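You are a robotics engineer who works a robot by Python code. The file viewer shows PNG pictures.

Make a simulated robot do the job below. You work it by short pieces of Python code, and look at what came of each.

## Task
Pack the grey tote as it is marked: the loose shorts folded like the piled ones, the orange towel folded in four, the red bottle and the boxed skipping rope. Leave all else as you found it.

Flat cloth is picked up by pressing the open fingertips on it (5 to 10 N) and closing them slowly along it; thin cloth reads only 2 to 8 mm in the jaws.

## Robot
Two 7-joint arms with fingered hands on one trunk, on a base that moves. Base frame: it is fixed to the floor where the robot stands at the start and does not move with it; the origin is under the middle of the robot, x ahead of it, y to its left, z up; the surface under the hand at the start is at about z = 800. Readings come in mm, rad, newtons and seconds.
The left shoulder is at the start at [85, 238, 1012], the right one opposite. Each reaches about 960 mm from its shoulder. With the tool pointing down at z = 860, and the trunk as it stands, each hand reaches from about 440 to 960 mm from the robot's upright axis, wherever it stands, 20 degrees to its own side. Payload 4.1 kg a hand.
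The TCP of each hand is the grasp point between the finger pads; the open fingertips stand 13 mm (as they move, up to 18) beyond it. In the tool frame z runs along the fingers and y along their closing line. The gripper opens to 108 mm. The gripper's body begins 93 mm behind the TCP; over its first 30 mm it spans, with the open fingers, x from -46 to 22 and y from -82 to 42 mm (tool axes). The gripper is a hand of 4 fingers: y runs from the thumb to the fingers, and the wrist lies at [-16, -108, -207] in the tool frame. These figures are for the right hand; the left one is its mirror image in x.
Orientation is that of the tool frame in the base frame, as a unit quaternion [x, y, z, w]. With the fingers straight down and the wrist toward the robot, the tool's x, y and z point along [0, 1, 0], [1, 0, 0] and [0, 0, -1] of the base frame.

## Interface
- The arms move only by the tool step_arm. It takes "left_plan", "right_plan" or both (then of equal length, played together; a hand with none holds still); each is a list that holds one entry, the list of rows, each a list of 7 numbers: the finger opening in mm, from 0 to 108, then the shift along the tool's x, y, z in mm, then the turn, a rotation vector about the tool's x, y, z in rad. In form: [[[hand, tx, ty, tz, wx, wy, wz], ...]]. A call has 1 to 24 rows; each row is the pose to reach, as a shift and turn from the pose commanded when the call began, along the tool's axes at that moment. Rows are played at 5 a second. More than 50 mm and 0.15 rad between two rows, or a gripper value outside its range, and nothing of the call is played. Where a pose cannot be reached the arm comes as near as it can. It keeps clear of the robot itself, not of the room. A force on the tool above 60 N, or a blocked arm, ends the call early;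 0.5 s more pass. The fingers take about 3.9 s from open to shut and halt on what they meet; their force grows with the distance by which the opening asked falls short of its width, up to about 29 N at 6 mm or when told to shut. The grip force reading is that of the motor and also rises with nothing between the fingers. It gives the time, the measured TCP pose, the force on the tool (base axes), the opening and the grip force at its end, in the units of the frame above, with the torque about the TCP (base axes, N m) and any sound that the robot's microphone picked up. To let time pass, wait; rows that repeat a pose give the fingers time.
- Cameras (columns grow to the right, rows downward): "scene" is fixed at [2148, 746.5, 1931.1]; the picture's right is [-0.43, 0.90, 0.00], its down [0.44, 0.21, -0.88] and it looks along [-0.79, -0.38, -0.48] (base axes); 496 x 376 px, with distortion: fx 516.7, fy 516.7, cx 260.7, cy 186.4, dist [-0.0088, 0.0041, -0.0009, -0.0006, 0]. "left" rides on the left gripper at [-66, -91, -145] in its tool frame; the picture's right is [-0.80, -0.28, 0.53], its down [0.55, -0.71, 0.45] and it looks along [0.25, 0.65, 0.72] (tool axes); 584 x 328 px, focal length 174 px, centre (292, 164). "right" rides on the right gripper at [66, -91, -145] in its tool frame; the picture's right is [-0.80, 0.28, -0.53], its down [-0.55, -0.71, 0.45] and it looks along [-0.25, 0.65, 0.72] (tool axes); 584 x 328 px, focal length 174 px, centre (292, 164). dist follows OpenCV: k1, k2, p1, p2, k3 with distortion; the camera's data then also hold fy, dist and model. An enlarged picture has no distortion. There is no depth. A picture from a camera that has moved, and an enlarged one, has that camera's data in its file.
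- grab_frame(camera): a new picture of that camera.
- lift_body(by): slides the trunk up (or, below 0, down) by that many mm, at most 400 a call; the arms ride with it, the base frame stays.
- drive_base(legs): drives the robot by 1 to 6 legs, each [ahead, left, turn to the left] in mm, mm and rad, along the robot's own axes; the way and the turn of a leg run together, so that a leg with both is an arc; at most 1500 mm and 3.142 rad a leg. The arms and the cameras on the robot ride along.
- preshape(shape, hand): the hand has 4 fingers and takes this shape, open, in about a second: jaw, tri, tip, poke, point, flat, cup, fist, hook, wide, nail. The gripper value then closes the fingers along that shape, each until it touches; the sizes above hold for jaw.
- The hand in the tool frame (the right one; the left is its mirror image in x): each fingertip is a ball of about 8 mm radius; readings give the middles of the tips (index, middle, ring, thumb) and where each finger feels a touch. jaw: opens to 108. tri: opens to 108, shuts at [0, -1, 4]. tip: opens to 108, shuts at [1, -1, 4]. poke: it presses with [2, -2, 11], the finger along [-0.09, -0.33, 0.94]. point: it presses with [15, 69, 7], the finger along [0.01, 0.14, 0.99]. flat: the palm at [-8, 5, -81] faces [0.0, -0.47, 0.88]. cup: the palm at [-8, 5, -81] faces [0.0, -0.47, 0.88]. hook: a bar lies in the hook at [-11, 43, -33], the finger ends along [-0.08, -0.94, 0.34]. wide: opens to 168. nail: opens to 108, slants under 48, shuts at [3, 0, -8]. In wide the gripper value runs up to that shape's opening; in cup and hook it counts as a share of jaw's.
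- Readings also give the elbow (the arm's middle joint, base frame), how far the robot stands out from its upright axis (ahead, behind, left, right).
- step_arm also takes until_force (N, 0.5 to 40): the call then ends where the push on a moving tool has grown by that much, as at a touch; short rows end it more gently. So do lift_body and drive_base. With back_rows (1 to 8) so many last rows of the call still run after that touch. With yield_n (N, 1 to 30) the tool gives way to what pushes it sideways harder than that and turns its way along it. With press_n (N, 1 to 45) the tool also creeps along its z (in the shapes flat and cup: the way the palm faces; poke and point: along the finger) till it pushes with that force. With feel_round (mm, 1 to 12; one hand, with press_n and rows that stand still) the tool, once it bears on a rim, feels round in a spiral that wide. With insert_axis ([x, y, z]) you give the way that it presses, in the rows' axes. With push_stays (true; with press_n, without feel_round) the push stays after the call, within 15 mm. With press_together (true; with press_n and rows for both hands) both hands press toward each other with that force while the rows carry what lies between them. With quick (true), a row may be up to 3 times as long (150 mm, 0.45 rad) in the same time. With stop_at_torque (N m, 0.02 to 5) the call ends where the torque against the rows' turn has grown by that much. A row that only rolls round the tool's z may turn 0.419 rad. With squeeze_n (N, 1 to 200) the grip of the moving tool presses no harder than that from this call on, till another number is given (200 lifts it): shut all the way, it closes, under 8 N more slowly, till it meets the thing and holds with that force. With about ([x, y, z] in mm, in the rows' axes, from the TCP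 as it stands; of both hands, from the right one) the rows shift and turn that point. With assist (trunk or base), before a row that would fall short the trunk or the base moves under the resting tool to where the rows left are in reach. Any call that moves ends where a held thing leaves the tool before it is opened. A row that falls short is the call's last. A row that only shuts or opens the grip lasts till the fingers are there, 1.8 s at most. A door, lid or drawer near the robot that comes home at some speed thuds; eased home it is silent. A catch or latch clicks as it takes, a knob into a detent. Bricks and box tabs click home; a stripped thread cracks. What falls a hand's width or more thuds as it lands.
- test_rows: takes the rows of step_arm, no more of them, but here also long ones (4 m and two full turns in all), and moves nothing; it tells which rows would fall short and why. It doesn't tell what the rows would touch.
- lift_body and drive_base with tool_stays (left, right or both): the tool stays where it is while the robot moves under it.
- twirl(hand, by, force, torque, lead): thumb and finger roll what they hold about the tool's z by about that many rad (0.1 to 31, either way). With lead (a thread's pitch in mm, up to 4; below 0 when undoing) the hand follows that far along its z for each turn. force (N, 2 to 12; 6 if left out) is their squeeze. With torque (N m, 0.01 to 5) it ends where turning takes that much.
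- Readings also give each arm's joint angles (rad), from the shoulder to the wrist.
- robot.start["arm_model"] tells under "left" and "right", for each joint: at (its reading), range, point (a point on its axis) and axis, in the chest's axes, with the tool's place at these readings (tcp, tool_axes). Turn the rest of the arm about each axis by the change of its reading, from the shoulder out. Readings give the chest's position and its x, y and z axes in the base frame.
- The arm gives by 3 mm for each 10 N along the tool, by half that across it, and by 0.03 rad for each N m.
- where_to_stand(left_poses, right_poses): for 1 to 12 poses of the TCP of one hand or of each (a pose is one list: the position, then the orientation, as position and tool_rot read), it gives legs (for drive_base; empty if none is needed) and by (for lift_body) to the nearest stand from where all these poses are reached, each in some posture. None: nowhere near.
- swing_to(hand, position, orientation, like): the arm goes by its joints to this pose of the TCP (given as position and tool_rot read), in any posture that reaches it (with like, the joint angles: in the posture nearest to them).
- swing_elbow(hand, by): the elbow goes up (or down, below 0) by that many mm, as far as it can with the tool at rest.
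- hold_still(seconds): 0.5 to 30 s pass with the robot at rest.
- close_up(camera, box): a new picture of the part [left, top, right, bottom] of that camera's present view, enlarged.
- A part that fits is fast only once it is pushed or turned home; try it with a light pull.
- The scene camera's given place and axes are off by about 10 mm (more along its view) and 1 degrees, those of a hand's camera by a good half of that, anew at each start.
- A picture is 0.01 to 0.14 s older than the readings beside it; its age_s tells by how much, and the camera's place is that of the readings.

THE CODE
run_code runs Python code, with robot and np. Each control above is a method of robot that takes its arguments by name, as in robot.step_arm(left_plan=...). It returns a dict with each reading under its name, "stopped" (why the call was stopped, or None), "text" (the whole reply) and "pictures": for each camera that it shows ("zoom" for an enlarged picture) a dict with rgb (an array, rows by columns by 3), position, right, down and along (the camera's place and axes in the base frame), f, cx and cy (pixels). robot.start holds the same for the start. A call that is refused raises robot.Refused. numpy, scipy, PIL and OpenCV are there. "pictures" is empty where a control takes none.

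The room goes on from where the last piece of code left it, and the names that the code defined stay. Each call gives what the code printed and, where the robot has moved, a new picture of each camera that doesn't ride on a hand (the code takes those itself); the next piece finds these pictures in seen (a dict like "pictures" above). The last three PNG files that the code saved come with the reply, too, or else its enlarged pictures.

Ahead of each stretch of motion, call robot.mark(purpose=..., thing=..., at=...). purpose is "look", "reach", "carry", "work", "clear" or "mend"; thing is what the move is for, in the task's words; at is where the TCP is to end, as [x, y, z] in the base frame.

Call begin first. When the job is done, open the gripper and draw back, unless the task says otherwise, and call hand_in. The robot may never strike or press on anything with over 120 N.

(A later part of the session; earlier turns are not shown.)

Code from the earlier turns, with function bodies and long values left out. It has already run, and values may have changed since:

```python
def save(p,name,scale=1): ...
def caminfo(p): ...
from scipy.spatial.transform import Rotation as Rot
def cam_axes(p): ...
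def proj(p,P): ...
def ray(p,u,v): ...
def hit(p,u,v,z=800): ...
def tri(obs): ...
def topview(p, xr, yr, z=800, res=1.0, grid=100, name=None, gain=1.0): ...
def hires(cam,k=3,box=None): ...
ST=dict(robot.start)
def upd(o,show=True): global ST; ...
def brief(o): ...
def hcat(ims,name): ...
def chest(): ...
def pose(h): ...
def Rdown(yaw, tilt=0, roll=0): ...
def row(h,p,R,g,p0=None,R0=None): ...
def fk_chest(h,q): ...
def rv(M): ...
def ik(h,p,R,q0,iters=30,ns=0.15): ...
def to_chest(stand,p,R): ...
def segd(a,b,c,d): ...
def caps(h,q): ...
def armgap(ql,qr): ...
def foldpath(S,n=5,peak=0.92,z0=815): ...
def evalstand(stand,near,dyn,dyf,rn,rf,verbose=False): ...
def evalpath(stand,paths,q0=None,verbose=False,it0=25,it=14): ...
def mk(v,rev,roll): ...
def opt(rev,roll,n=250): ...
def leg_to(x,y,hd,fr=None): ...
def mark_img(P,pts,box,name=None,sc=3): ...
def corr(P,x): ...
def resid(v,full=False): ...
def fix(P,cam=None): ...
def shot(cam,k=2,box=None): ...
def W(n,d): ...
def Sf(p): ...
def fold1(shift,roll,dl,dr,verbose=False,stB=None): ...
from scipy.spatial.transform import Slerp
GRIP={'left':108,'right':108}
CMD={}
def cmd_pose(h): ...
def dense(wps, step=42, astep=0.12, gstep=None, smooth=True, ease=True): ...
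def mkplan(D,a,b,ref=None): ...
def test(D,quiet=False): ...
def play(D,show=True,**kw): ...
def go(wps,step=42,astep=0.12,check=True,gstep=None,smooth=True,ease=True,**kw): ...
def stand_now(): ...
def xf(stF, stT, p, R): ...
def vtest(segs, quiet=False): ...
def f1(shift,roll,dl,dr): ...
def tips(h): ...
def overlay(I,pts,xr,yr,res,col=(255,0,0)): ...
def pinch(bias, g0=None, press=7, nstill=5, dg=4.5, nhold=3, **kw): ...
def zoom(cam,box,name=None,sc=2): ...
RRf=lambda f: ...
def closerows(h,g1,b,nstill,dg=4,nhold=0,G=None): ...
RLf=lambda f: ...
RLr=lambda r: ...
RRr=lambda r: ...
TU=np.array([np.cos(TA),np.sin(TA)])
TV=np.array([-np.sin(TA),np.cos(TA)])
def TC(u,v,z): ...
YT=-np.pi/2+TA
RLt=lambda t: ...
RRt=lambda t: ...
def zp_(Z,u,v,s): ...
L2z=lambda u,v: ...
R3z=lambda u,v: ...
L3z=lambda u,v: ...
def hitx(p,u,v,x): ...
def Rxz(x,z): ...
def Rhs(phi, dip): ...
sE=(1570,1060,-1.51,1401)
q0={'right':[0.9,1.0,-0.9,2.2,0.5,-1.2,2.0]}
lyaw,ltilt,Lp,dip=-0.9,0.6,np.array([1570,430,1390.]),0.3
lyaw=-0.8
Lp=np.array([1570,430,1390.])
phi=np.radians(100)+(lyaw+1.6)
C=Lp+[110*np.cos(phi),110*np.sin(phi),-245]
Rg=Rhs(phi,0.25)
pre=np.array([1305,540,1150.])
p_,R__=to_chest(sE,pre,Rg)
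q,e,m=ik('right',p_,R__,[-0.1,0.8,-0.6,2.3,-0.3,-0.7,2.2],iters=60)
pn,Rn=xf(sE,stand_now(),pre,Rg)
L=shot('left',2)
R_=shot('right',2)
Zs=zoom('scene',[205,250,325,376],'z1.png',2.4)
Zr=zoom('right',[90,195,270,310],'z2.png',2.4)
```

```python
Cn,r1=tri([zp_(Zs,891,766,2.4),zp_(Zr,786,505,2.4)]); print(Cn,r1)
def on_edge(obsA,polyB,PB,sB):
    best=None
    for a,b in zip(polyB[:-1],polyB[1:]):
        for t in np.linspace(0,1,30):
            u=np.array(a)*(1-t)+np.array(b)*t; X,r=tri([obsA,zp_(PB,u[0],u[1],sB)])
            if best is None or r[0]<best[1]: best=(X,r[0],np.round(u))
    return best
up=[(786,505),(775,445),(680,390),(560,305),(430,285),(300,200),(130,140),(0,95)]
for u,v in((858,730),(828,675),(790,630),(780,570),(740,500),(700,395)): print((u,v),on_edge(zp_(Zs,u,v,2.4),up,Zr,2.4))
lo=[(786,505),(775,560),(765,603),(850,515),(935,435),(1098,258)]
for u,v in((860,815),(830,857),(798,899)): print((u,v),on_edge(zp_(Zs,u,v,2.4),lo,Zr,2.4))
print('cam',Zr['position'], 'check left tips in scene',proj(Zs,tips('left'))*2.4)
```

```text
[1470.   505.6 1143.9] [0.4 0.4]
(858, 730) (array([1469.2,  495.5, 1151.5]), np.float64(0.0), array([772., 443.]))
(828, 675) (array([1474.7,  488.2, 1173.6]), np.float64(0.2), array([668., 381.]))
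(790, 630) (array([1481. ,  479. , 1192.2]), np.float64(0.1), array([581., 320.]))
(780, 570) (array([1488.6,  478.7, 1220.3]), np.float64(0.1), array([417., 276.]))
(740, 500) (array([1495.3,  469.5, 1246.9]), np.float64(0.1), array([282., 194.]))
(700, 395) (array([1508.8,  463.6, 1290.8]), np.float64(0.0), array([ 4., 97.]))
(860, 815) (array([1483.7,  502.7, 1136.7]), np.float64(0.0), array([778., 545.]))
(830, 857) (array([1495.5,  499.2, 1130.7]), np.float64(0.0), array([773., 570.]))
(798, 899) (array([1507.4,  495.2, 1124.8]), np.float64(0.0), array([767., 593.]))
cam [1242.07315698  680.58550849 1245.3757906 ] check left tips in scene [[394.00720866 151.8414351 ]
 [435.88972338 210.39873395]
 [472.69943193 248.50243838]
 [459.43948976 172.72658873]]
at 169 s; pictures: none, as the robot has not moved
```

```python
Rg=Rxz([0.22,-0.30,0.92],[0.86,-0.36,-0.35]); zt=Rg.apply([0,0,1]); xt=Rg.apply([1,0,0])
P=np.array([1497,490,1154.])-2*zt
w={'right':[(P-110*zt,Rg,55),(P-40*zt,Rg,46),(P,Rg,46)]}
Lh=np.array([1625,450,1335.]); Rh=np.array([1378,437,1335.])
w2={'right':w['right']+[([1430,455,1235],Slerp([0,1],Rot.concatenate([Rg,Rdown(-1.51,0.5)]))(0.45),0),(Rh,Rdown(-1.51,0.5),0)],
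    'left':[(Lp,Rdown(lyaw,0.6),0)]*3+[([1598,440,1368],Rdown(-1.1,0.55),0),(Lh,Rdown(-1.51,0.5),0)]}
if test(dense(w2)):
    robot.mark(purpose='reach',thing='orange towel',at=P.tolist())
    o=go(w,step=[30,22,14],gstep=6)
    print(ST['right_joint angles'])
    Zs=zoom('scene',[235,280,345,376],'z1.png',2.4); Zr=zoom('right',[210,130,390,260],'z2.png',2)
```

```text
rows 18 : every row is in reach
t 171.9 stopped None | base [1566.1, 1057.3, -1.518] chest [1564.5, 1052.6, 1401.0]
  left [1569.7, 430.5, 1390.0] [0.885, 0.36, 0.112, 0.274] F [-3.6, -0.6, -1.0] open 5.2 gf 19.8 elb [1749.0, 660.0, 1636.0]
  right [1494.8, 491.2, 1154.4] [0.786, -0.241, 0.567, 0.058] F [1.8, -2.1, -1.0] open 45.9 gf 0.1 elb [1077.0, 830.0, 1150.0]
  ## right joints allow a turn about the tool's z of: [1.396, -6.283]
[0.311, 0.84, -0.864, 2.321, -0.143, -0.946, 2.512]
at 172 s; pictures: scene, z1.png, z2.png
```

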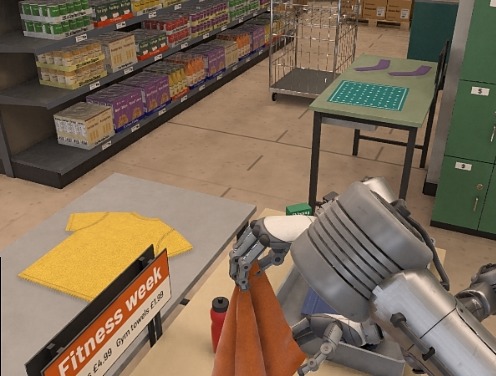

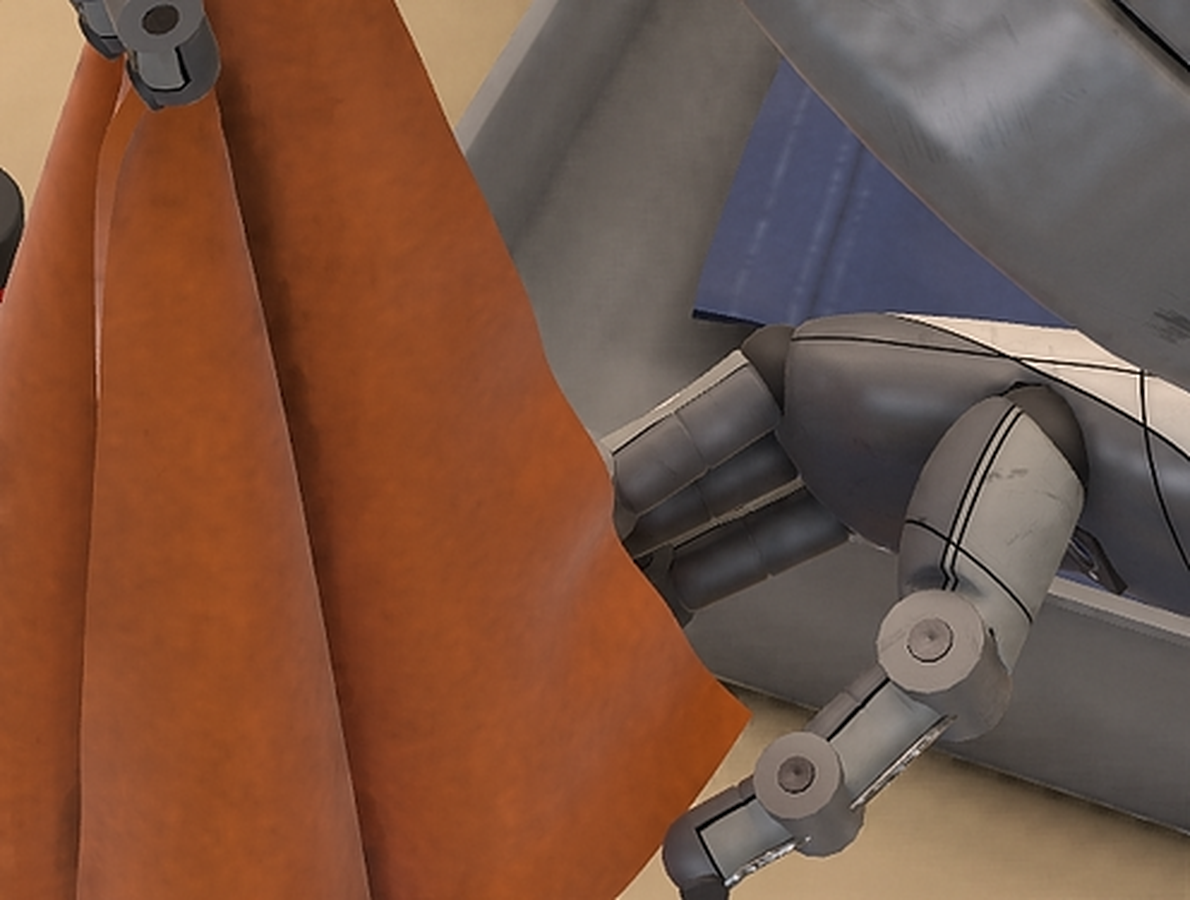

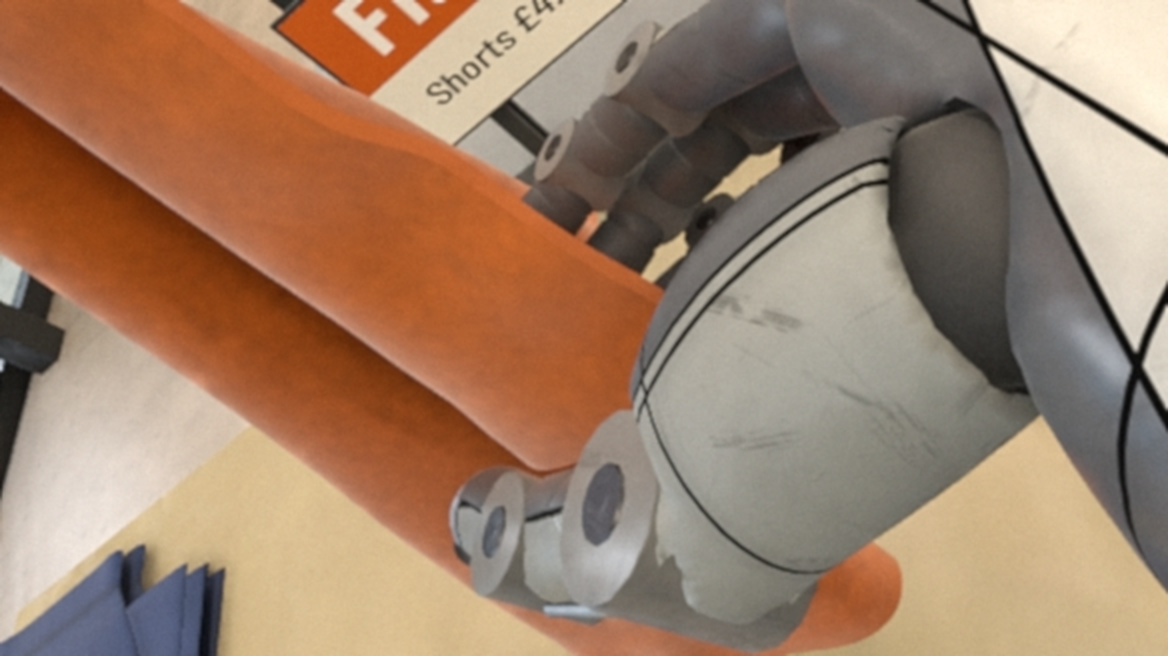

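```python
o=upd(robot.step_arm(right_plan=[[[float(g),0,0,0,0,0,0] for g in list(np.linspace(46,0,10)[1:])+[0,0]]],squeeze_n=16)); GRIP['right']=0
print(ST['right_fingertips'])
if ST['right_opening']>1.0:
    robot.mark(purpose='work',thing='orange towel',at=Rh.tolist())
    Rm=Slerp([0,1],Rot.concatenate([Rg,Rdown(-1.51,0.5)]))
    w={'right':[([1440,465,1205],Rm(0.35),0),([1395,445,1275],Rm(0.7),0),(Rh,Rdown(-1.51,0.5),0)],
       'left':[([1588,437,1380],Rdown(-1.05,0.57),0),([1612,444,1358],Rdown(-1.3,0.53),0),(Lh,Rdown(-1.51,0.5),0)]}
    D=dense(w,step=24,astep=0.1); print([round(np.linalg.norm(a[0]-b[0])) for a,b in zip(D['left'],D['right'])])
    if test(D): o=play(D)
L=shot('left',2); R_=shot('right',2); save(L,'hl.png'); save(R_,'hr.png'); Zs=zoom('scene',[170,220,370,376],'z1.png',2.2)
```

```text
t 178.2 stopped None | base [1566.1, 1057.3, -1.518] chest [1564.5, 1052.5, 1401.0]
  left [1569.8, 430.4, 1390.0] [0.885, 0.36, 0.112, 0.274] F [-3.6, -0.6, -1.1] open 5.2 gf 20.7 elb [1749.0, 660.0, 1636.0]
  right [1494.2, 491.6, 1154.4] [0.786, -0.241, 0.567, 0.058] F [2.2, -2.0, -1.7] open 4.8 gf 16.0 elb [1077.0, 831.0, 1150.0]
  ## right joints allow a turn about the tool's z of: [1.396, -6.283]
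[[11.0, 9.0, 4.5], [-10.8, 9.2, 2.7], [-27.2, 5.1, -0.1], [1.5, -5.7, 1.8]]
[251, 245, 240, 235, 232, 229, 228, 228, 230, 232, 234, 237, 241, 245, 247]
rows 15 : every row is in reach
t 181.8 stopped None | base [1566.1, 1057.3, -1.518] chest [1565.8, 1051.9, 1399.7]
  left [1625.0, 450.2, 1334.9] [0.969, 0.028, 0.009, 0.247] F [-1.4, -1.1, -0.6] open 5.5 gf 20.8 elb [1930.0, 678.0, 1628.0]
  right [1377.6, 438.0, 1334.8] [0.969, 0.031, 0.005, 0.247] F [1.8, -0.5, 0.3] open 0.7 gf 16.3 elb [1026.0, 729.0, 1427.0]
  ## left joints allow a turn about the tool's z of: [4.363, -1.047] / right joints allow a turn about the tool's z of: [1.222, -4.538]
at 185 s; pictures: scene, hl.png, hr.png, z1.png
```

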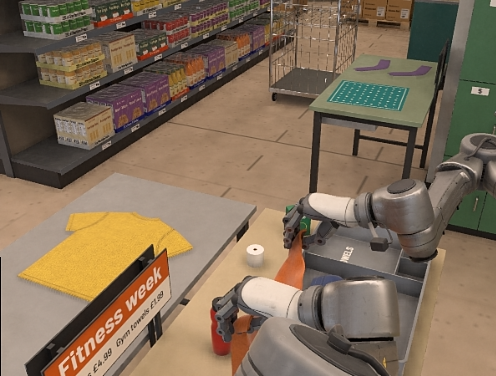

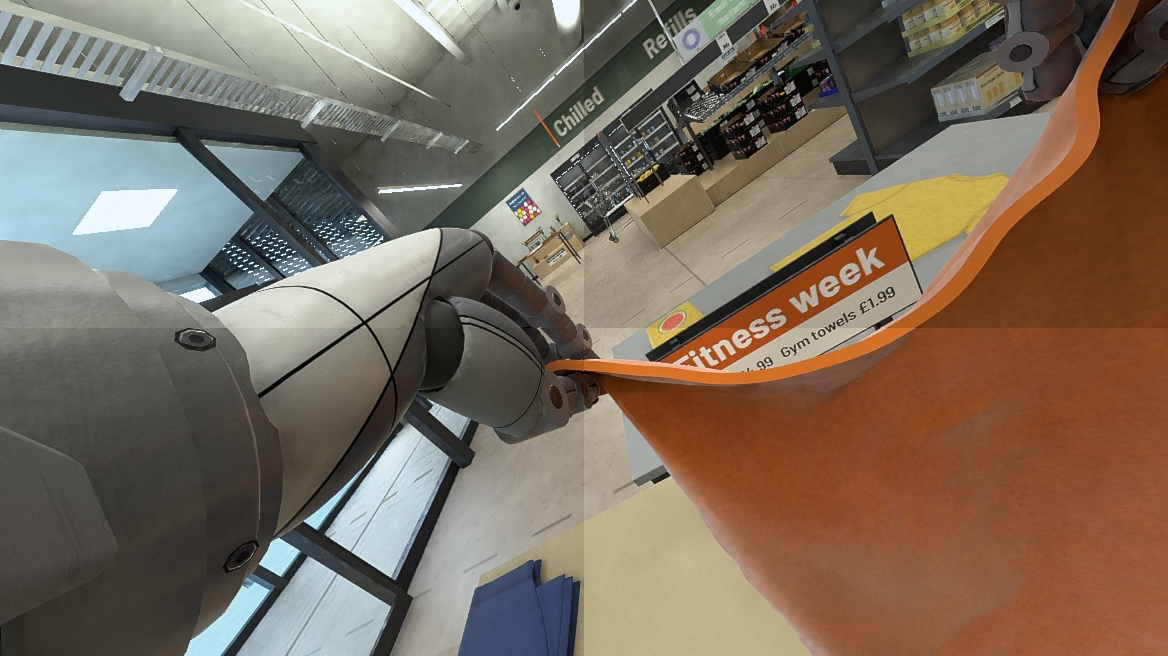

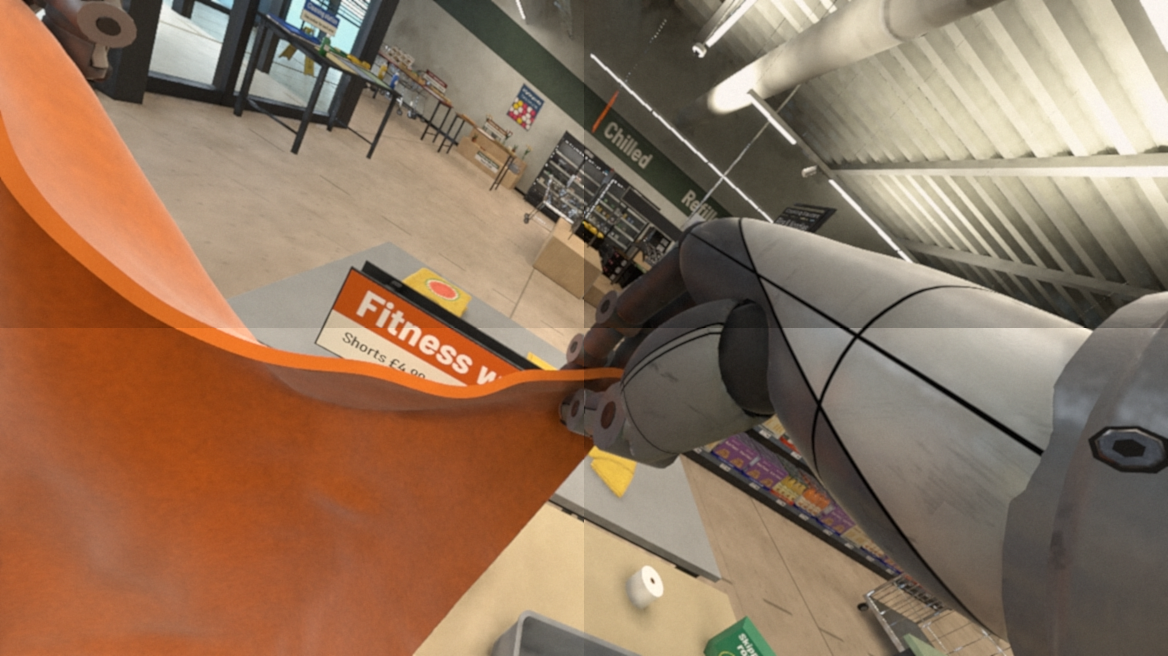

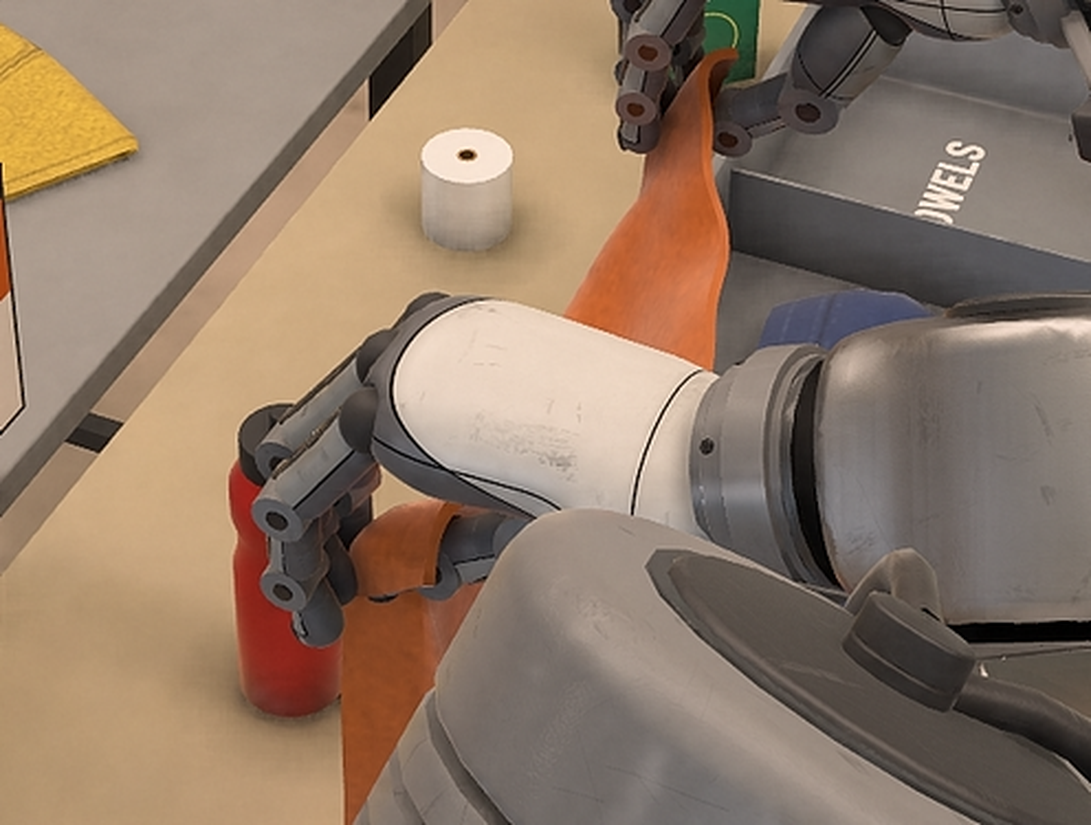

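```python
OW=np.array([1640,0.])
def TW(u,v,z): return np.r_[OW+u*TU+v*TV,z]
HW=129
def both(lst,hw=None):
    hw=hw or HW
    return {'left':[(TW(hw,v,z),Rdown(YT,t),g) for v,z,t,g in lst],'right':[(TW(-hw,v,z),Rdown(YT,t),g) for v,z,t,g in lst]}
a1=both([(535,1305,0.45,0)]); a2=both([(505,1255,0.42,0),(390,1140,0.35,0),(270,1025,0.3,0)]); a3=both([(330,1000,0.35,0),(430,925,0.5,0)]); a4=both([(510,845,0.8,0),(580,880,0.7,40)])
cat=lambda *ws:{h:sum([w[h] for w in ws],[]) for h in ws[0]}
if test(dense(cat(a1,a2,a3,a4))):
    robot.mark(purpose='work',thing='orange towel',at=TW(HW,510,845).tolist())
    o=go(a1,step=18,show=False)
    if not o['stopped']: o=go(a2,step=24)
    L=shot('left',1); R_=shot('right',1); save(L,'hl.png',2); save(R_,'hr.png',2)
```

```text
rows 28 : left hand would fall short: row 3, 4 (row 3: the arm would meet the robot's body; short by 19.0 mm and 0.0 rad; another posture of the arm reaches the last pose; with assist the robot looks for a place from which the rows are in reach)
right hand would fall short: row 3, 4 (row 3: the arm would meet the robot's body; short by 28.0 mm and 0.017 rad; another posture of the arm reaches the last pose; with assist the robot looks for a place from which the rows are in reach)
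at 185 s; pictures: scene
```

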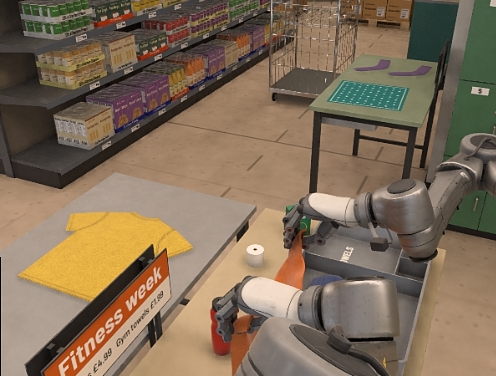

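```python
mid=(pose('left')[0]+pose('right')[0])/2; tgt=TW(0,545,0); sN=stand_now(); sF=(sN[0]+tgt[0]-mid[0],sN[1]+tgt[1]-mid[1],-1.513,sN[3]); print(sF)
a2=both([(535,1295,0.47,0),(505,1252,0.45,0),(395,1140,0.4,0),(280,1025,0.35,0)]); a3=both([(340,1000,0.35,0),(440,925,0.5,0)]); a4=both([(520,845,0.8,0),(590,880,0.7,40)])
if vtest([(sF,cat(a2,a3,a4))]):
    robot.mark(purpose='work',thing='orange towel',at=TW(HW,520,845).tolist())
    o=upd(robot.drive_base(legs=[leg_to(*sF[:3])]))
    if not o['stopped']: o=go(a2,step=[16,22,24,24])
    L=shot('left',1); R_=shot('right',1); save(L,'hl.png',2); save(R_,'hr.png',2)
```

```text
(np.float64(1673.2077196926186), np.float64(1157.283566949949), -1.513, 1399.7)
rows 21 : every row is in reach
t 186.9 stopped None | base [1676.2, 1156.0, -1.517] chest [1675.6, 1154.1, 1399.7]
  left [1735.7, 551.9, 1334.9] [0.969, 0.03, 0.008, 0.247] F [-0.8, -1.7, -1.5] open 5.5 gf 19.7 elb [2040.0, 780.0, 1628.0]
  right [1488.3, 539.1, 1334.7] [0.969, 0.031, 0.006, 0.247] F [2.6, -1.6, 0.5] open 0.7 gf 16.0 elb [1136.0, 830.0, 1426.0]
t 192.2 stopped None | base [1676.0, 1155.8, -1.517] chest [1675.1, 1151.6, 1399.9]
  left [1751.4, 287.2, 1025.9] [0.984, 0.028, 0.006, 0.174] F [-1.0, -1.0, -2.1] open 5.5 gf 19.9 elb [1936.0, 702.0, 1358.0]
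  right [1494.1, 271.9, 1025.6] [0.984, 0.031, 0.005, 0.175] F [1.4, 1.0, 0.7] open 0.7 gf 16.2 elb [1300.0, 736.0, 1258.0]
  ## left joints allow a turn about the tool's z of: [1.047, -0.698] / right joints allow a turn about the tool's z of: [1.396, -1.047]
at 193 s; pictures: scene, hl.png, hr.png
```

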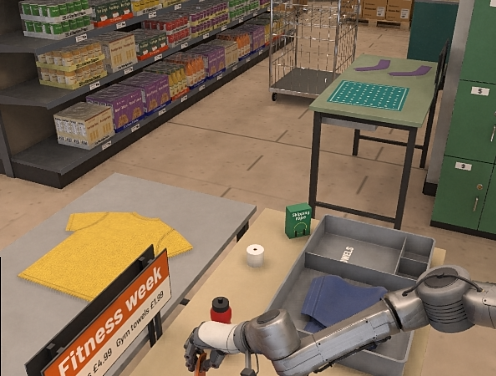

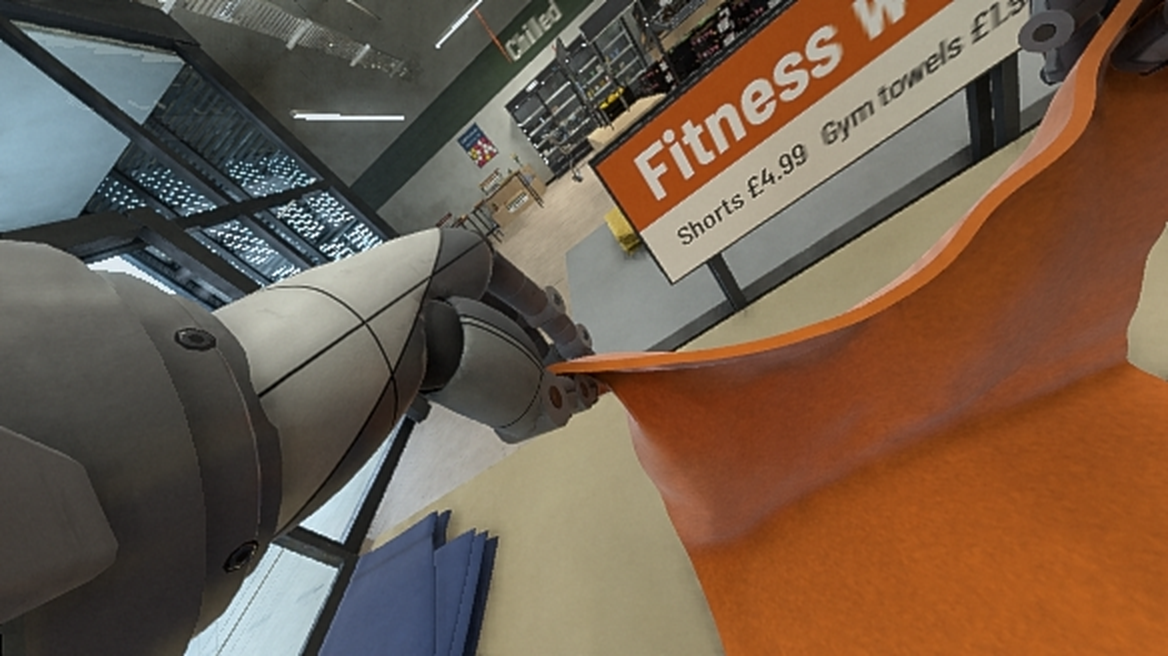

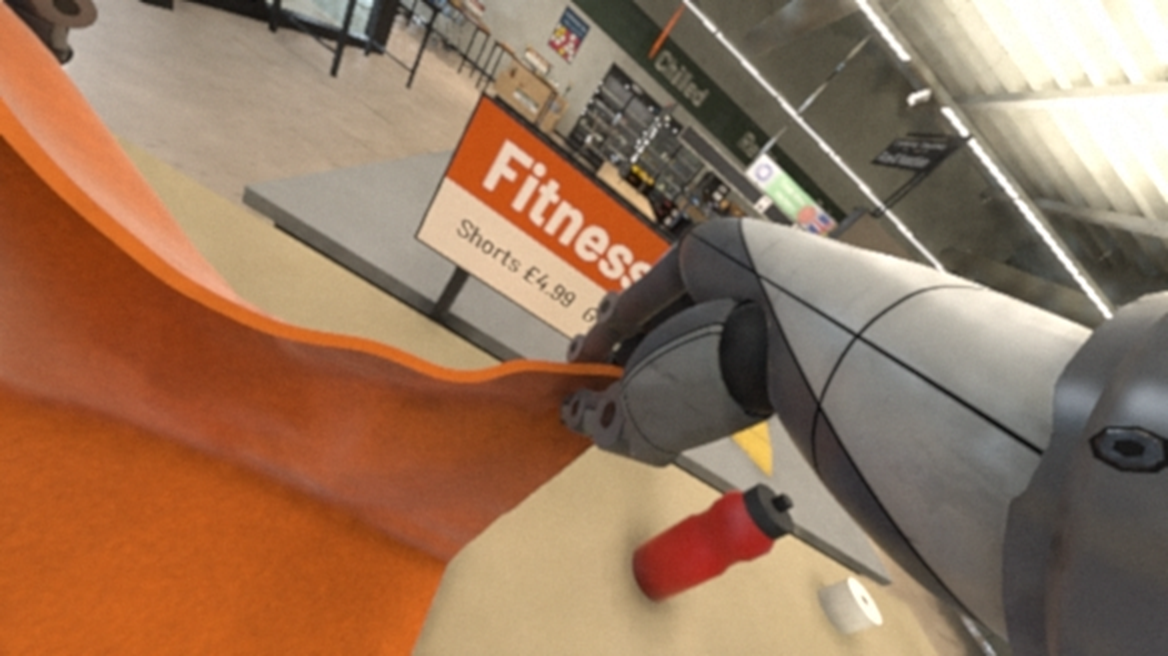

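```python
a3=both([(340,990,0.33,0),(440,915,0.35,0)])
o=go(a3,step=22)
L=shot('left',2); R_=shot('right',2); save(L,'hl.png'); save(R_,'hr.png')
xr,yr=(1380,1850),(200,660)
a=topview(L,xr,yr,z=804,res=0.7,grid=50); b=topview(R_,xr,yr,z=804,res=0.7,grid=50); hcat([a,b],'t.png')
```

```text
t 196.6 stopped None | base [1676.0, 1155.9, -1.517] chest [1674.9, 1152.6, 1398.5]
  left [1743.0, 447.1, 915.4] [0.984, 0.03, 0.006, 0.173] F [-1.2, -1.0, 0.5] open 5.5 gf 20.0 elb [1980.0, 719.0, 1305.0]
  right [1484.9, 431.9, 914.6] [0.985, 0.03, 0.004, 0.173] F [2.0, -1.2, 0.6] open 0.7 gf 15.7 elb [1231.0, 831.0, 1181.0]
  ## left joints allow a turn about the tool's z of: [2.443, -2.094] / right joints allow a turn about the tool's z of: [2.618, -5.934]
at 197 s; pictures: scene, hl.png, hr.png, t.png
```

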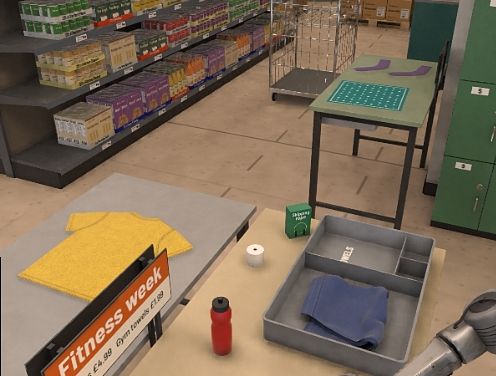

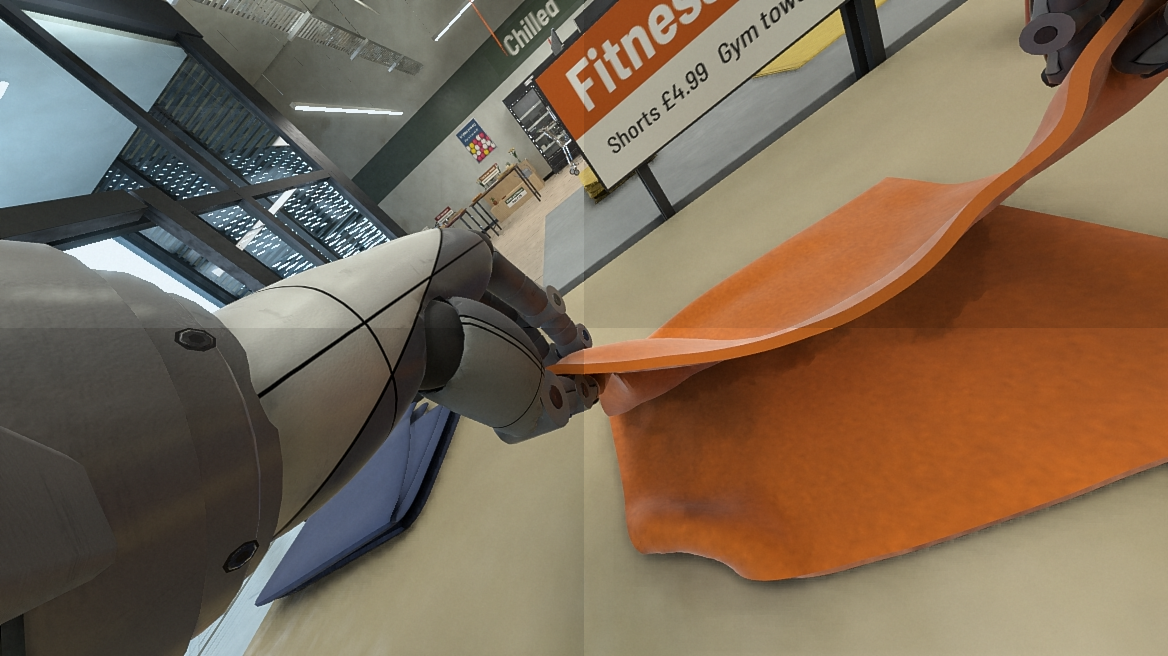

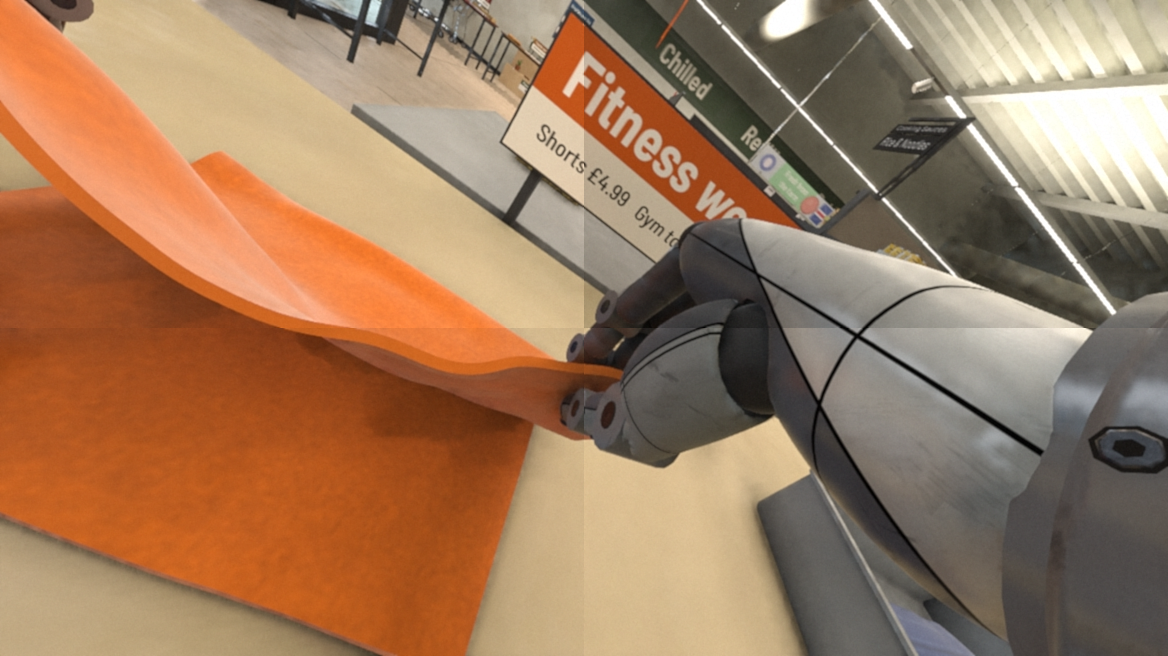

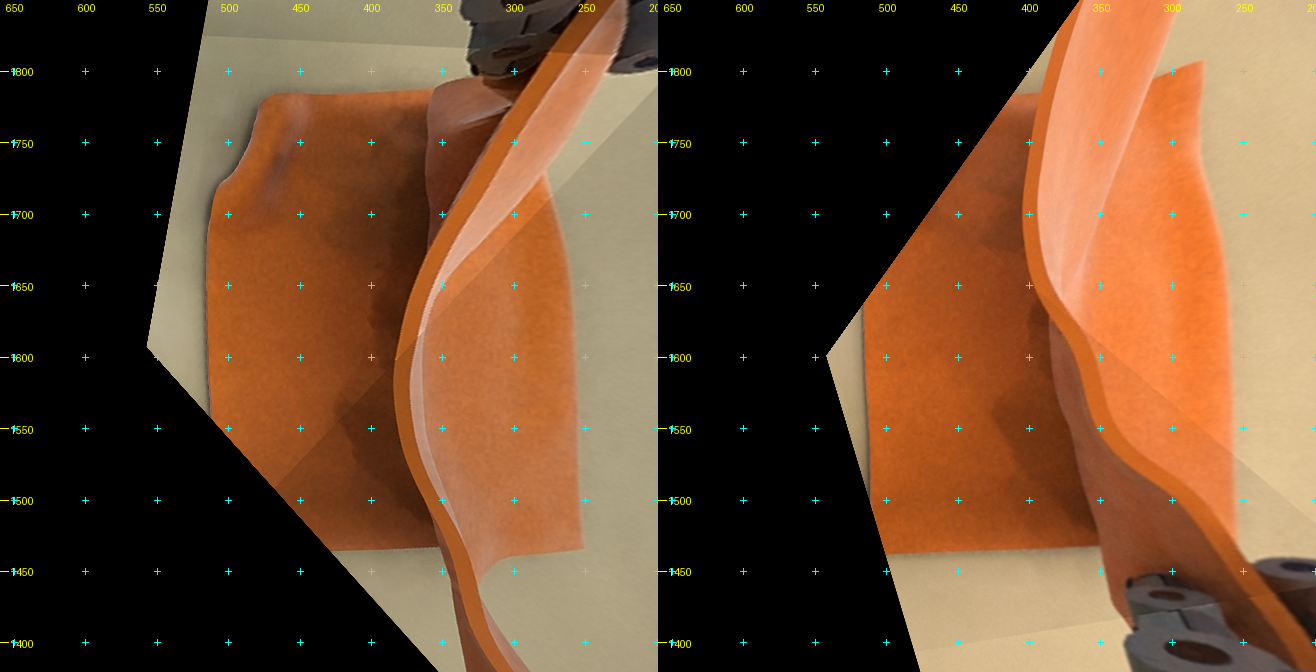

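```python
OW=np.array([1650,0.])
o=go(both([(472,868,0.52,0),(491,842,0.65,0)]),step=[18,14],astep=0.08)
robot.mark(purpose='clear',thing='orange towel',at=TW(HW,580,960).tolist())
o=go(both([(494,842,0.65,24),(530,846,0.65,34),(575,880,0.5,45),(570,990,0.1,70)]),step=[30,18,28,36],gstep=5.5,ease=False,squeeze_n=200)
L=shot('left',2); R_=shot('right',2); save(L,'hl.png'); save(R_,'hr.png')
xr,yr=(1380,1850),(200,660)
a=topview(L,xr,yr,z=808,res=0.7,grid=50); b=topview(R_,xr,yr,z=808,res=0.7,grid=50); hcat([a,b],'t.png')
```

```text
t 199.2 stopped None | base [1676.0, 1155.9, -1.517] chest [1674.9, 1153.6, 1399.6]
  left [1749.4, 497.9, 843.2] [0.947, 0.028, 0.009, 0.319] F [-0.8, -0.7, -2.4] open 5.5 gf 20.1 elb [1984.0, 784.0, 1179.0]
  right [1491.0, 482.1, 842.5] [0.948, 0.026, 0.008, 0.317] F [2.4, -2.2, 0.5] open 1.1 gf 16.4 elb [1260.0, 905.0, 1105.0]
  ## left joints allow a turn about the tool's z of: [1.92, -1.745] / right joints allow a turn about the tool's z of: [2.793, -2.094]
t 203.7 stopped None | base [1676.0, 1155.9, -1.517] chest [1675.1, 1153.3, 1399.4]
  left [1745.6, 575.8, 990.4] [0.998, 0.03, 0.0, 0.05] F [-1.0, -0.6, 0.3] open 68.5 gf 0.1 elb [2068.0, 743.0, 1317.0]
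  right [1487.7, 560.7, 989.6] [0.998, 0.029, 0.001, 0.051] F [-0.1, -0.2, 0.7] open 68.1 gf 0.0 elb [1173.0, 862.0, 1218.0]
  ## left joints allow a turn about the tool's z of: [4.887, -1.396] / right joints allow a turn about the tool's z of: [1.047, -1.222]
at 204 s; pictures: scene, hl.png, hr.png, t.png
```

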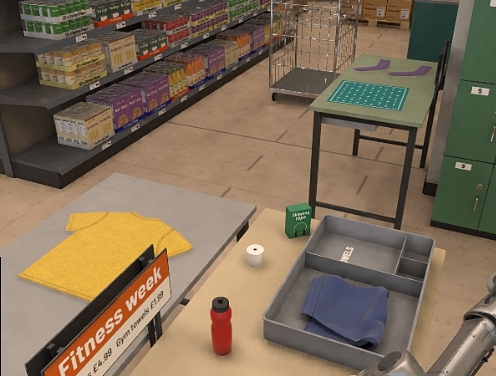

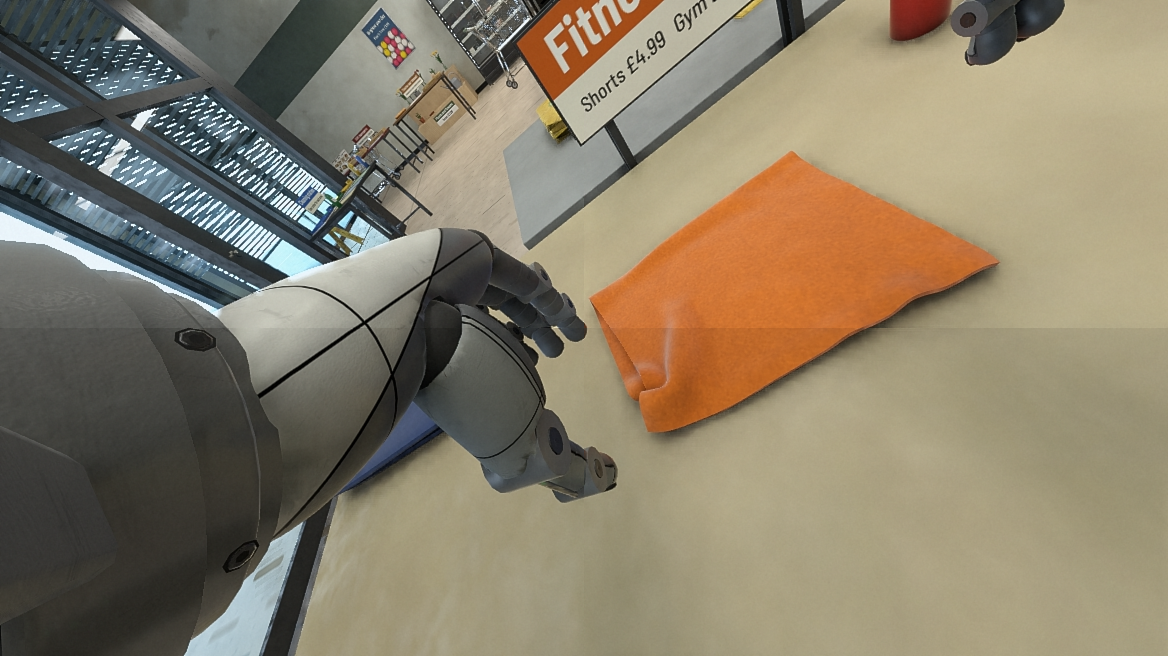

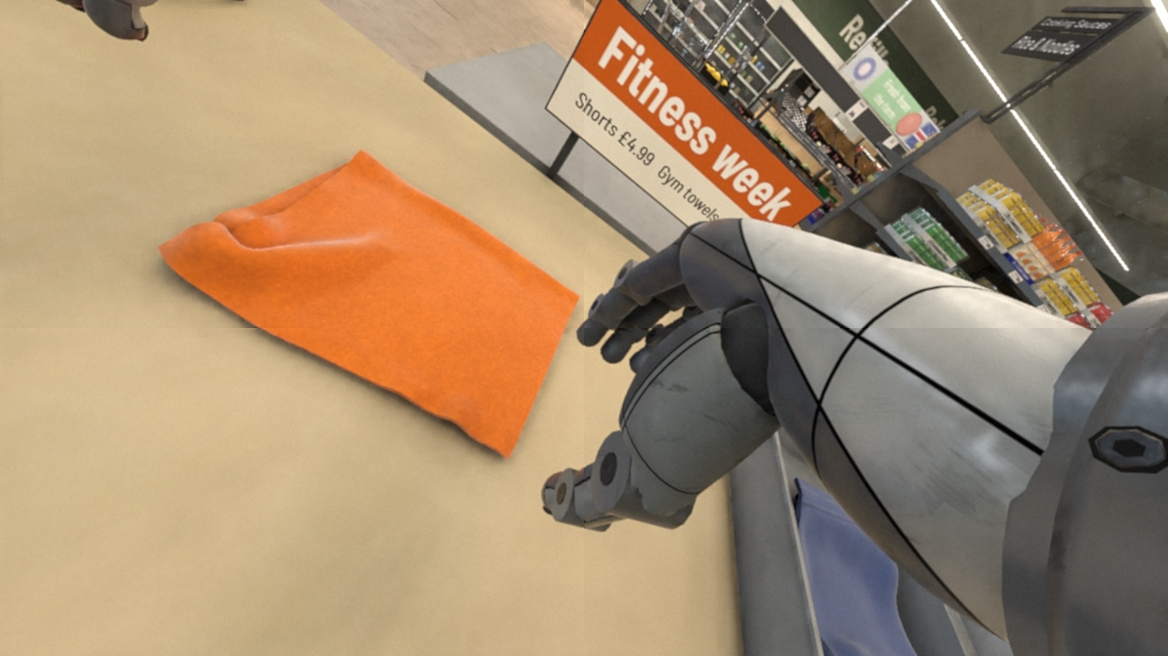

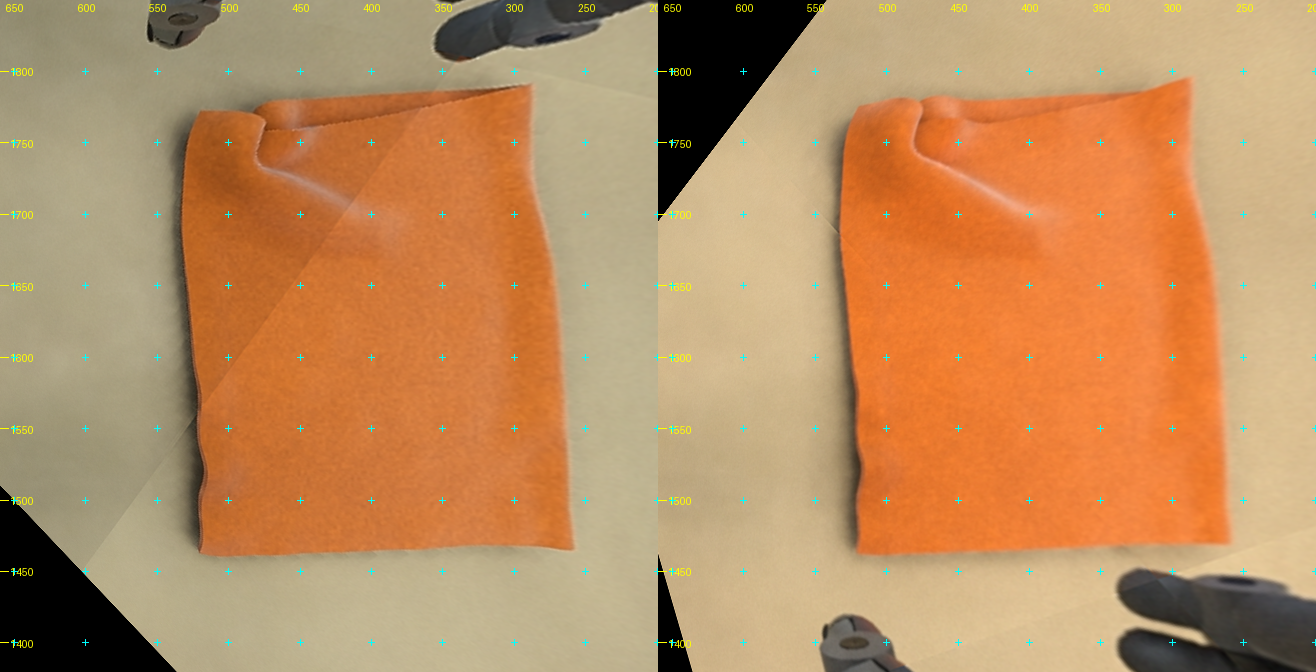

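```python
def pinchposes(opt,xm,yn,yf,a0,z,tilt=0,g=100):
    # opt 1: tool y = +x, left near; opt 2: tool y = -x, right near
    d=np.array([-np.sin(a0),np.cos(a0)]); ym=(yn+yf)/2; c=np.array([xm,ym]); n=np.r_[c+d*(yn-ym),z]; f=np.r_[c+d*(yf-ym),z]
    yw=a0 if opt==1 else a0-np.pi
    RL_=Rdown(yw-0.07,tilt,-0.06); RR_=Rdown(yw+0.07,tilt,0.06)
    return {'left':[((n if opt==1 else f),RL_,g)],'right':[((f if opt==1 else n),RR_,g)]}
res=[]
for opt_ in (1,2):
  for dx in (250,350,450,550):
    for yb in (930,):
      for hd in (0.5,0.7,0.9):
        for zc in (1200,1300,1400):
            st=(1623-dx if opt_==1 else 1623+dx, yb+(-dx if opt_==1 else dx)*0.062+20, -hd if opt_==1 else -np.pi+hd+0.06, zc)
            seg=cat(pinchposes(opt_,1623,482,305,0.025,815),pinchposes(opt_,1623,482,305,0.025,1040))
            w_,g_,e_=evalpath(st,{h:[a[:2] for a in seg[h]] for h in seg},it0=30,it=20)
            if e_<1: res.append((round(w_,2),round(g_),opt_,np.round(st,2).tolist()))
for r_ in sorted(res,reverse=True)[:16]: print(r_)
```

```text
(np.float64(0.48), 85, 1, [1073.0, 915.9, -0.5, 1200.0])
(np.float64(0.44), 85, 1, [1173.0, 922.1, -0.5, 1200.0])
(np.float64(0.42), 85, 1, [1073.0, 915.9, -0.7, 1200.0])
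(np.float64(0.39), 85, 1, [1173.0, 922.1, -0.7, 1300.0])
(np.float64(0.38), 85, 1, [1073.0, 915.9, -0.5, 1300.0])
(np.float64(0.37), 85, 1, [1173.0, 922.1, -0.7, 1200.0])
(np.float64(0.35), 85, 2, [2073.0, 977.9, -2.58, 1200.0])
(np.float64(0.33), 85, 2, [2073.0, 977.9, -2.38, 1200.0])
(np.float64(0.33), 85, 2, [1973.0, 971.7, -2.38, 1200.0])
(np.float64(0.32), 85, 1, [1173.0, 922.1, -0.5, 1300.0])
(np.float64(0.32), 85, 1, [1173.0, 922.1, -0.9, 1300.0])
(np.float64(0.31), 85, 1, [1273.0, 928.3, -0.5, 1200.0])
(np.float64(0.31), 85, 1, [1173.0, 922.1, -0.9, 1200.0])
(np.float64(0.3), 85, 1, [1273.0, 928.3, -0.7, 1300.0])
(np.float64(0.29), 85, 2, [1973.0, 971.7, -2.38, 1300.0])
(np.float64(0.29), 85, 2, [1973.0, 971.7, -2.58, 1200.0])
at 204 s; pictures: none, as the robot has not moved
```

```python
sG=(1225,940,-0.7,1300)
seg=cat(pinchposes(1,1623,482,305,0.025,890),pinchposes(1,1623,482,305,0.025,815),pinchposes(1,1623,482,305,0.025,1050))
if vtest([(sG,seg)]):
    robot.mark(purpose='reach',thing='orange towel',at=[1621,482,816])
    o=upd(robot.drive_base(legs=[leg_to(*sG[:3])]),False)
    o=upd(robot.lift_body(by=-100))
    o=go(pinchposes(1,1623,482,305,0.025,885,g=96),step=35,gstep=5.5)
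    L=shot('left',2); R_=shot('right',2); save(L,'hl.png')
    xr,yr=(1420,1830),(220,580); tp=list(tips('left'))+list(tips('right'))
    a=overlay(topview(L,xr,yr,z=808,res=0.6,grid=50),tp,xr,yr,0.6,(0,0,255)); b=overlay(topview(R_,xr,yr,z=808,res=0.6,grid=50),tp,xr,yr,0.6,(0,0,255)); hcat([a,b],'t.png')
```

```text
rows 27 : every row is in reach
t 209.2 stopped None | base [1228.2, 929.4, -0.661] chest [1230.8, 928.5, 1298.7]
  left [1713.5, 603.0, 891.0] [0.896, 0.441, 0.02, 0.045] F [-0.1, -0.6, 0.4] open 68.5 gf 0.0 elb [1799.0, 956.0, 1217.0]
  right [1555.5, 397.6, 890.8] [0.896, 0.44, 0.023, 0.046] F [1.2, 1.2, 0.8] open 68.1 gf 0.1 elb [1122.0, 357.0, 1119.0]
t 211.8 stopped None | base [1228.2, 929.4, -0.661] chest [1230.9, 926.6, 1299.3]
  left [1620.5, 481.3, 883.6] [0.723, 0.69, -0.023, 0.02] F [0.1, -0.5, 0.4] open 96.6 gf 0.1 elb [1684.0, 807.0, 1160.0]
  right [1626.1, 304.8, 883.8] [0.672, 0.74, 0.021, -0.022] F [0.6, 3.1, 0.1] open 95.8 gf 0.1 elb [1218.0, 316.0, 1255.0]
  ## left joints allow a turn about the tool's z of: [3.491, -1.047] / right joints allow a turn about the tool's z of: [0.0, 0.0]
at 212 s; pictures: scene, hl.png, t.png
```

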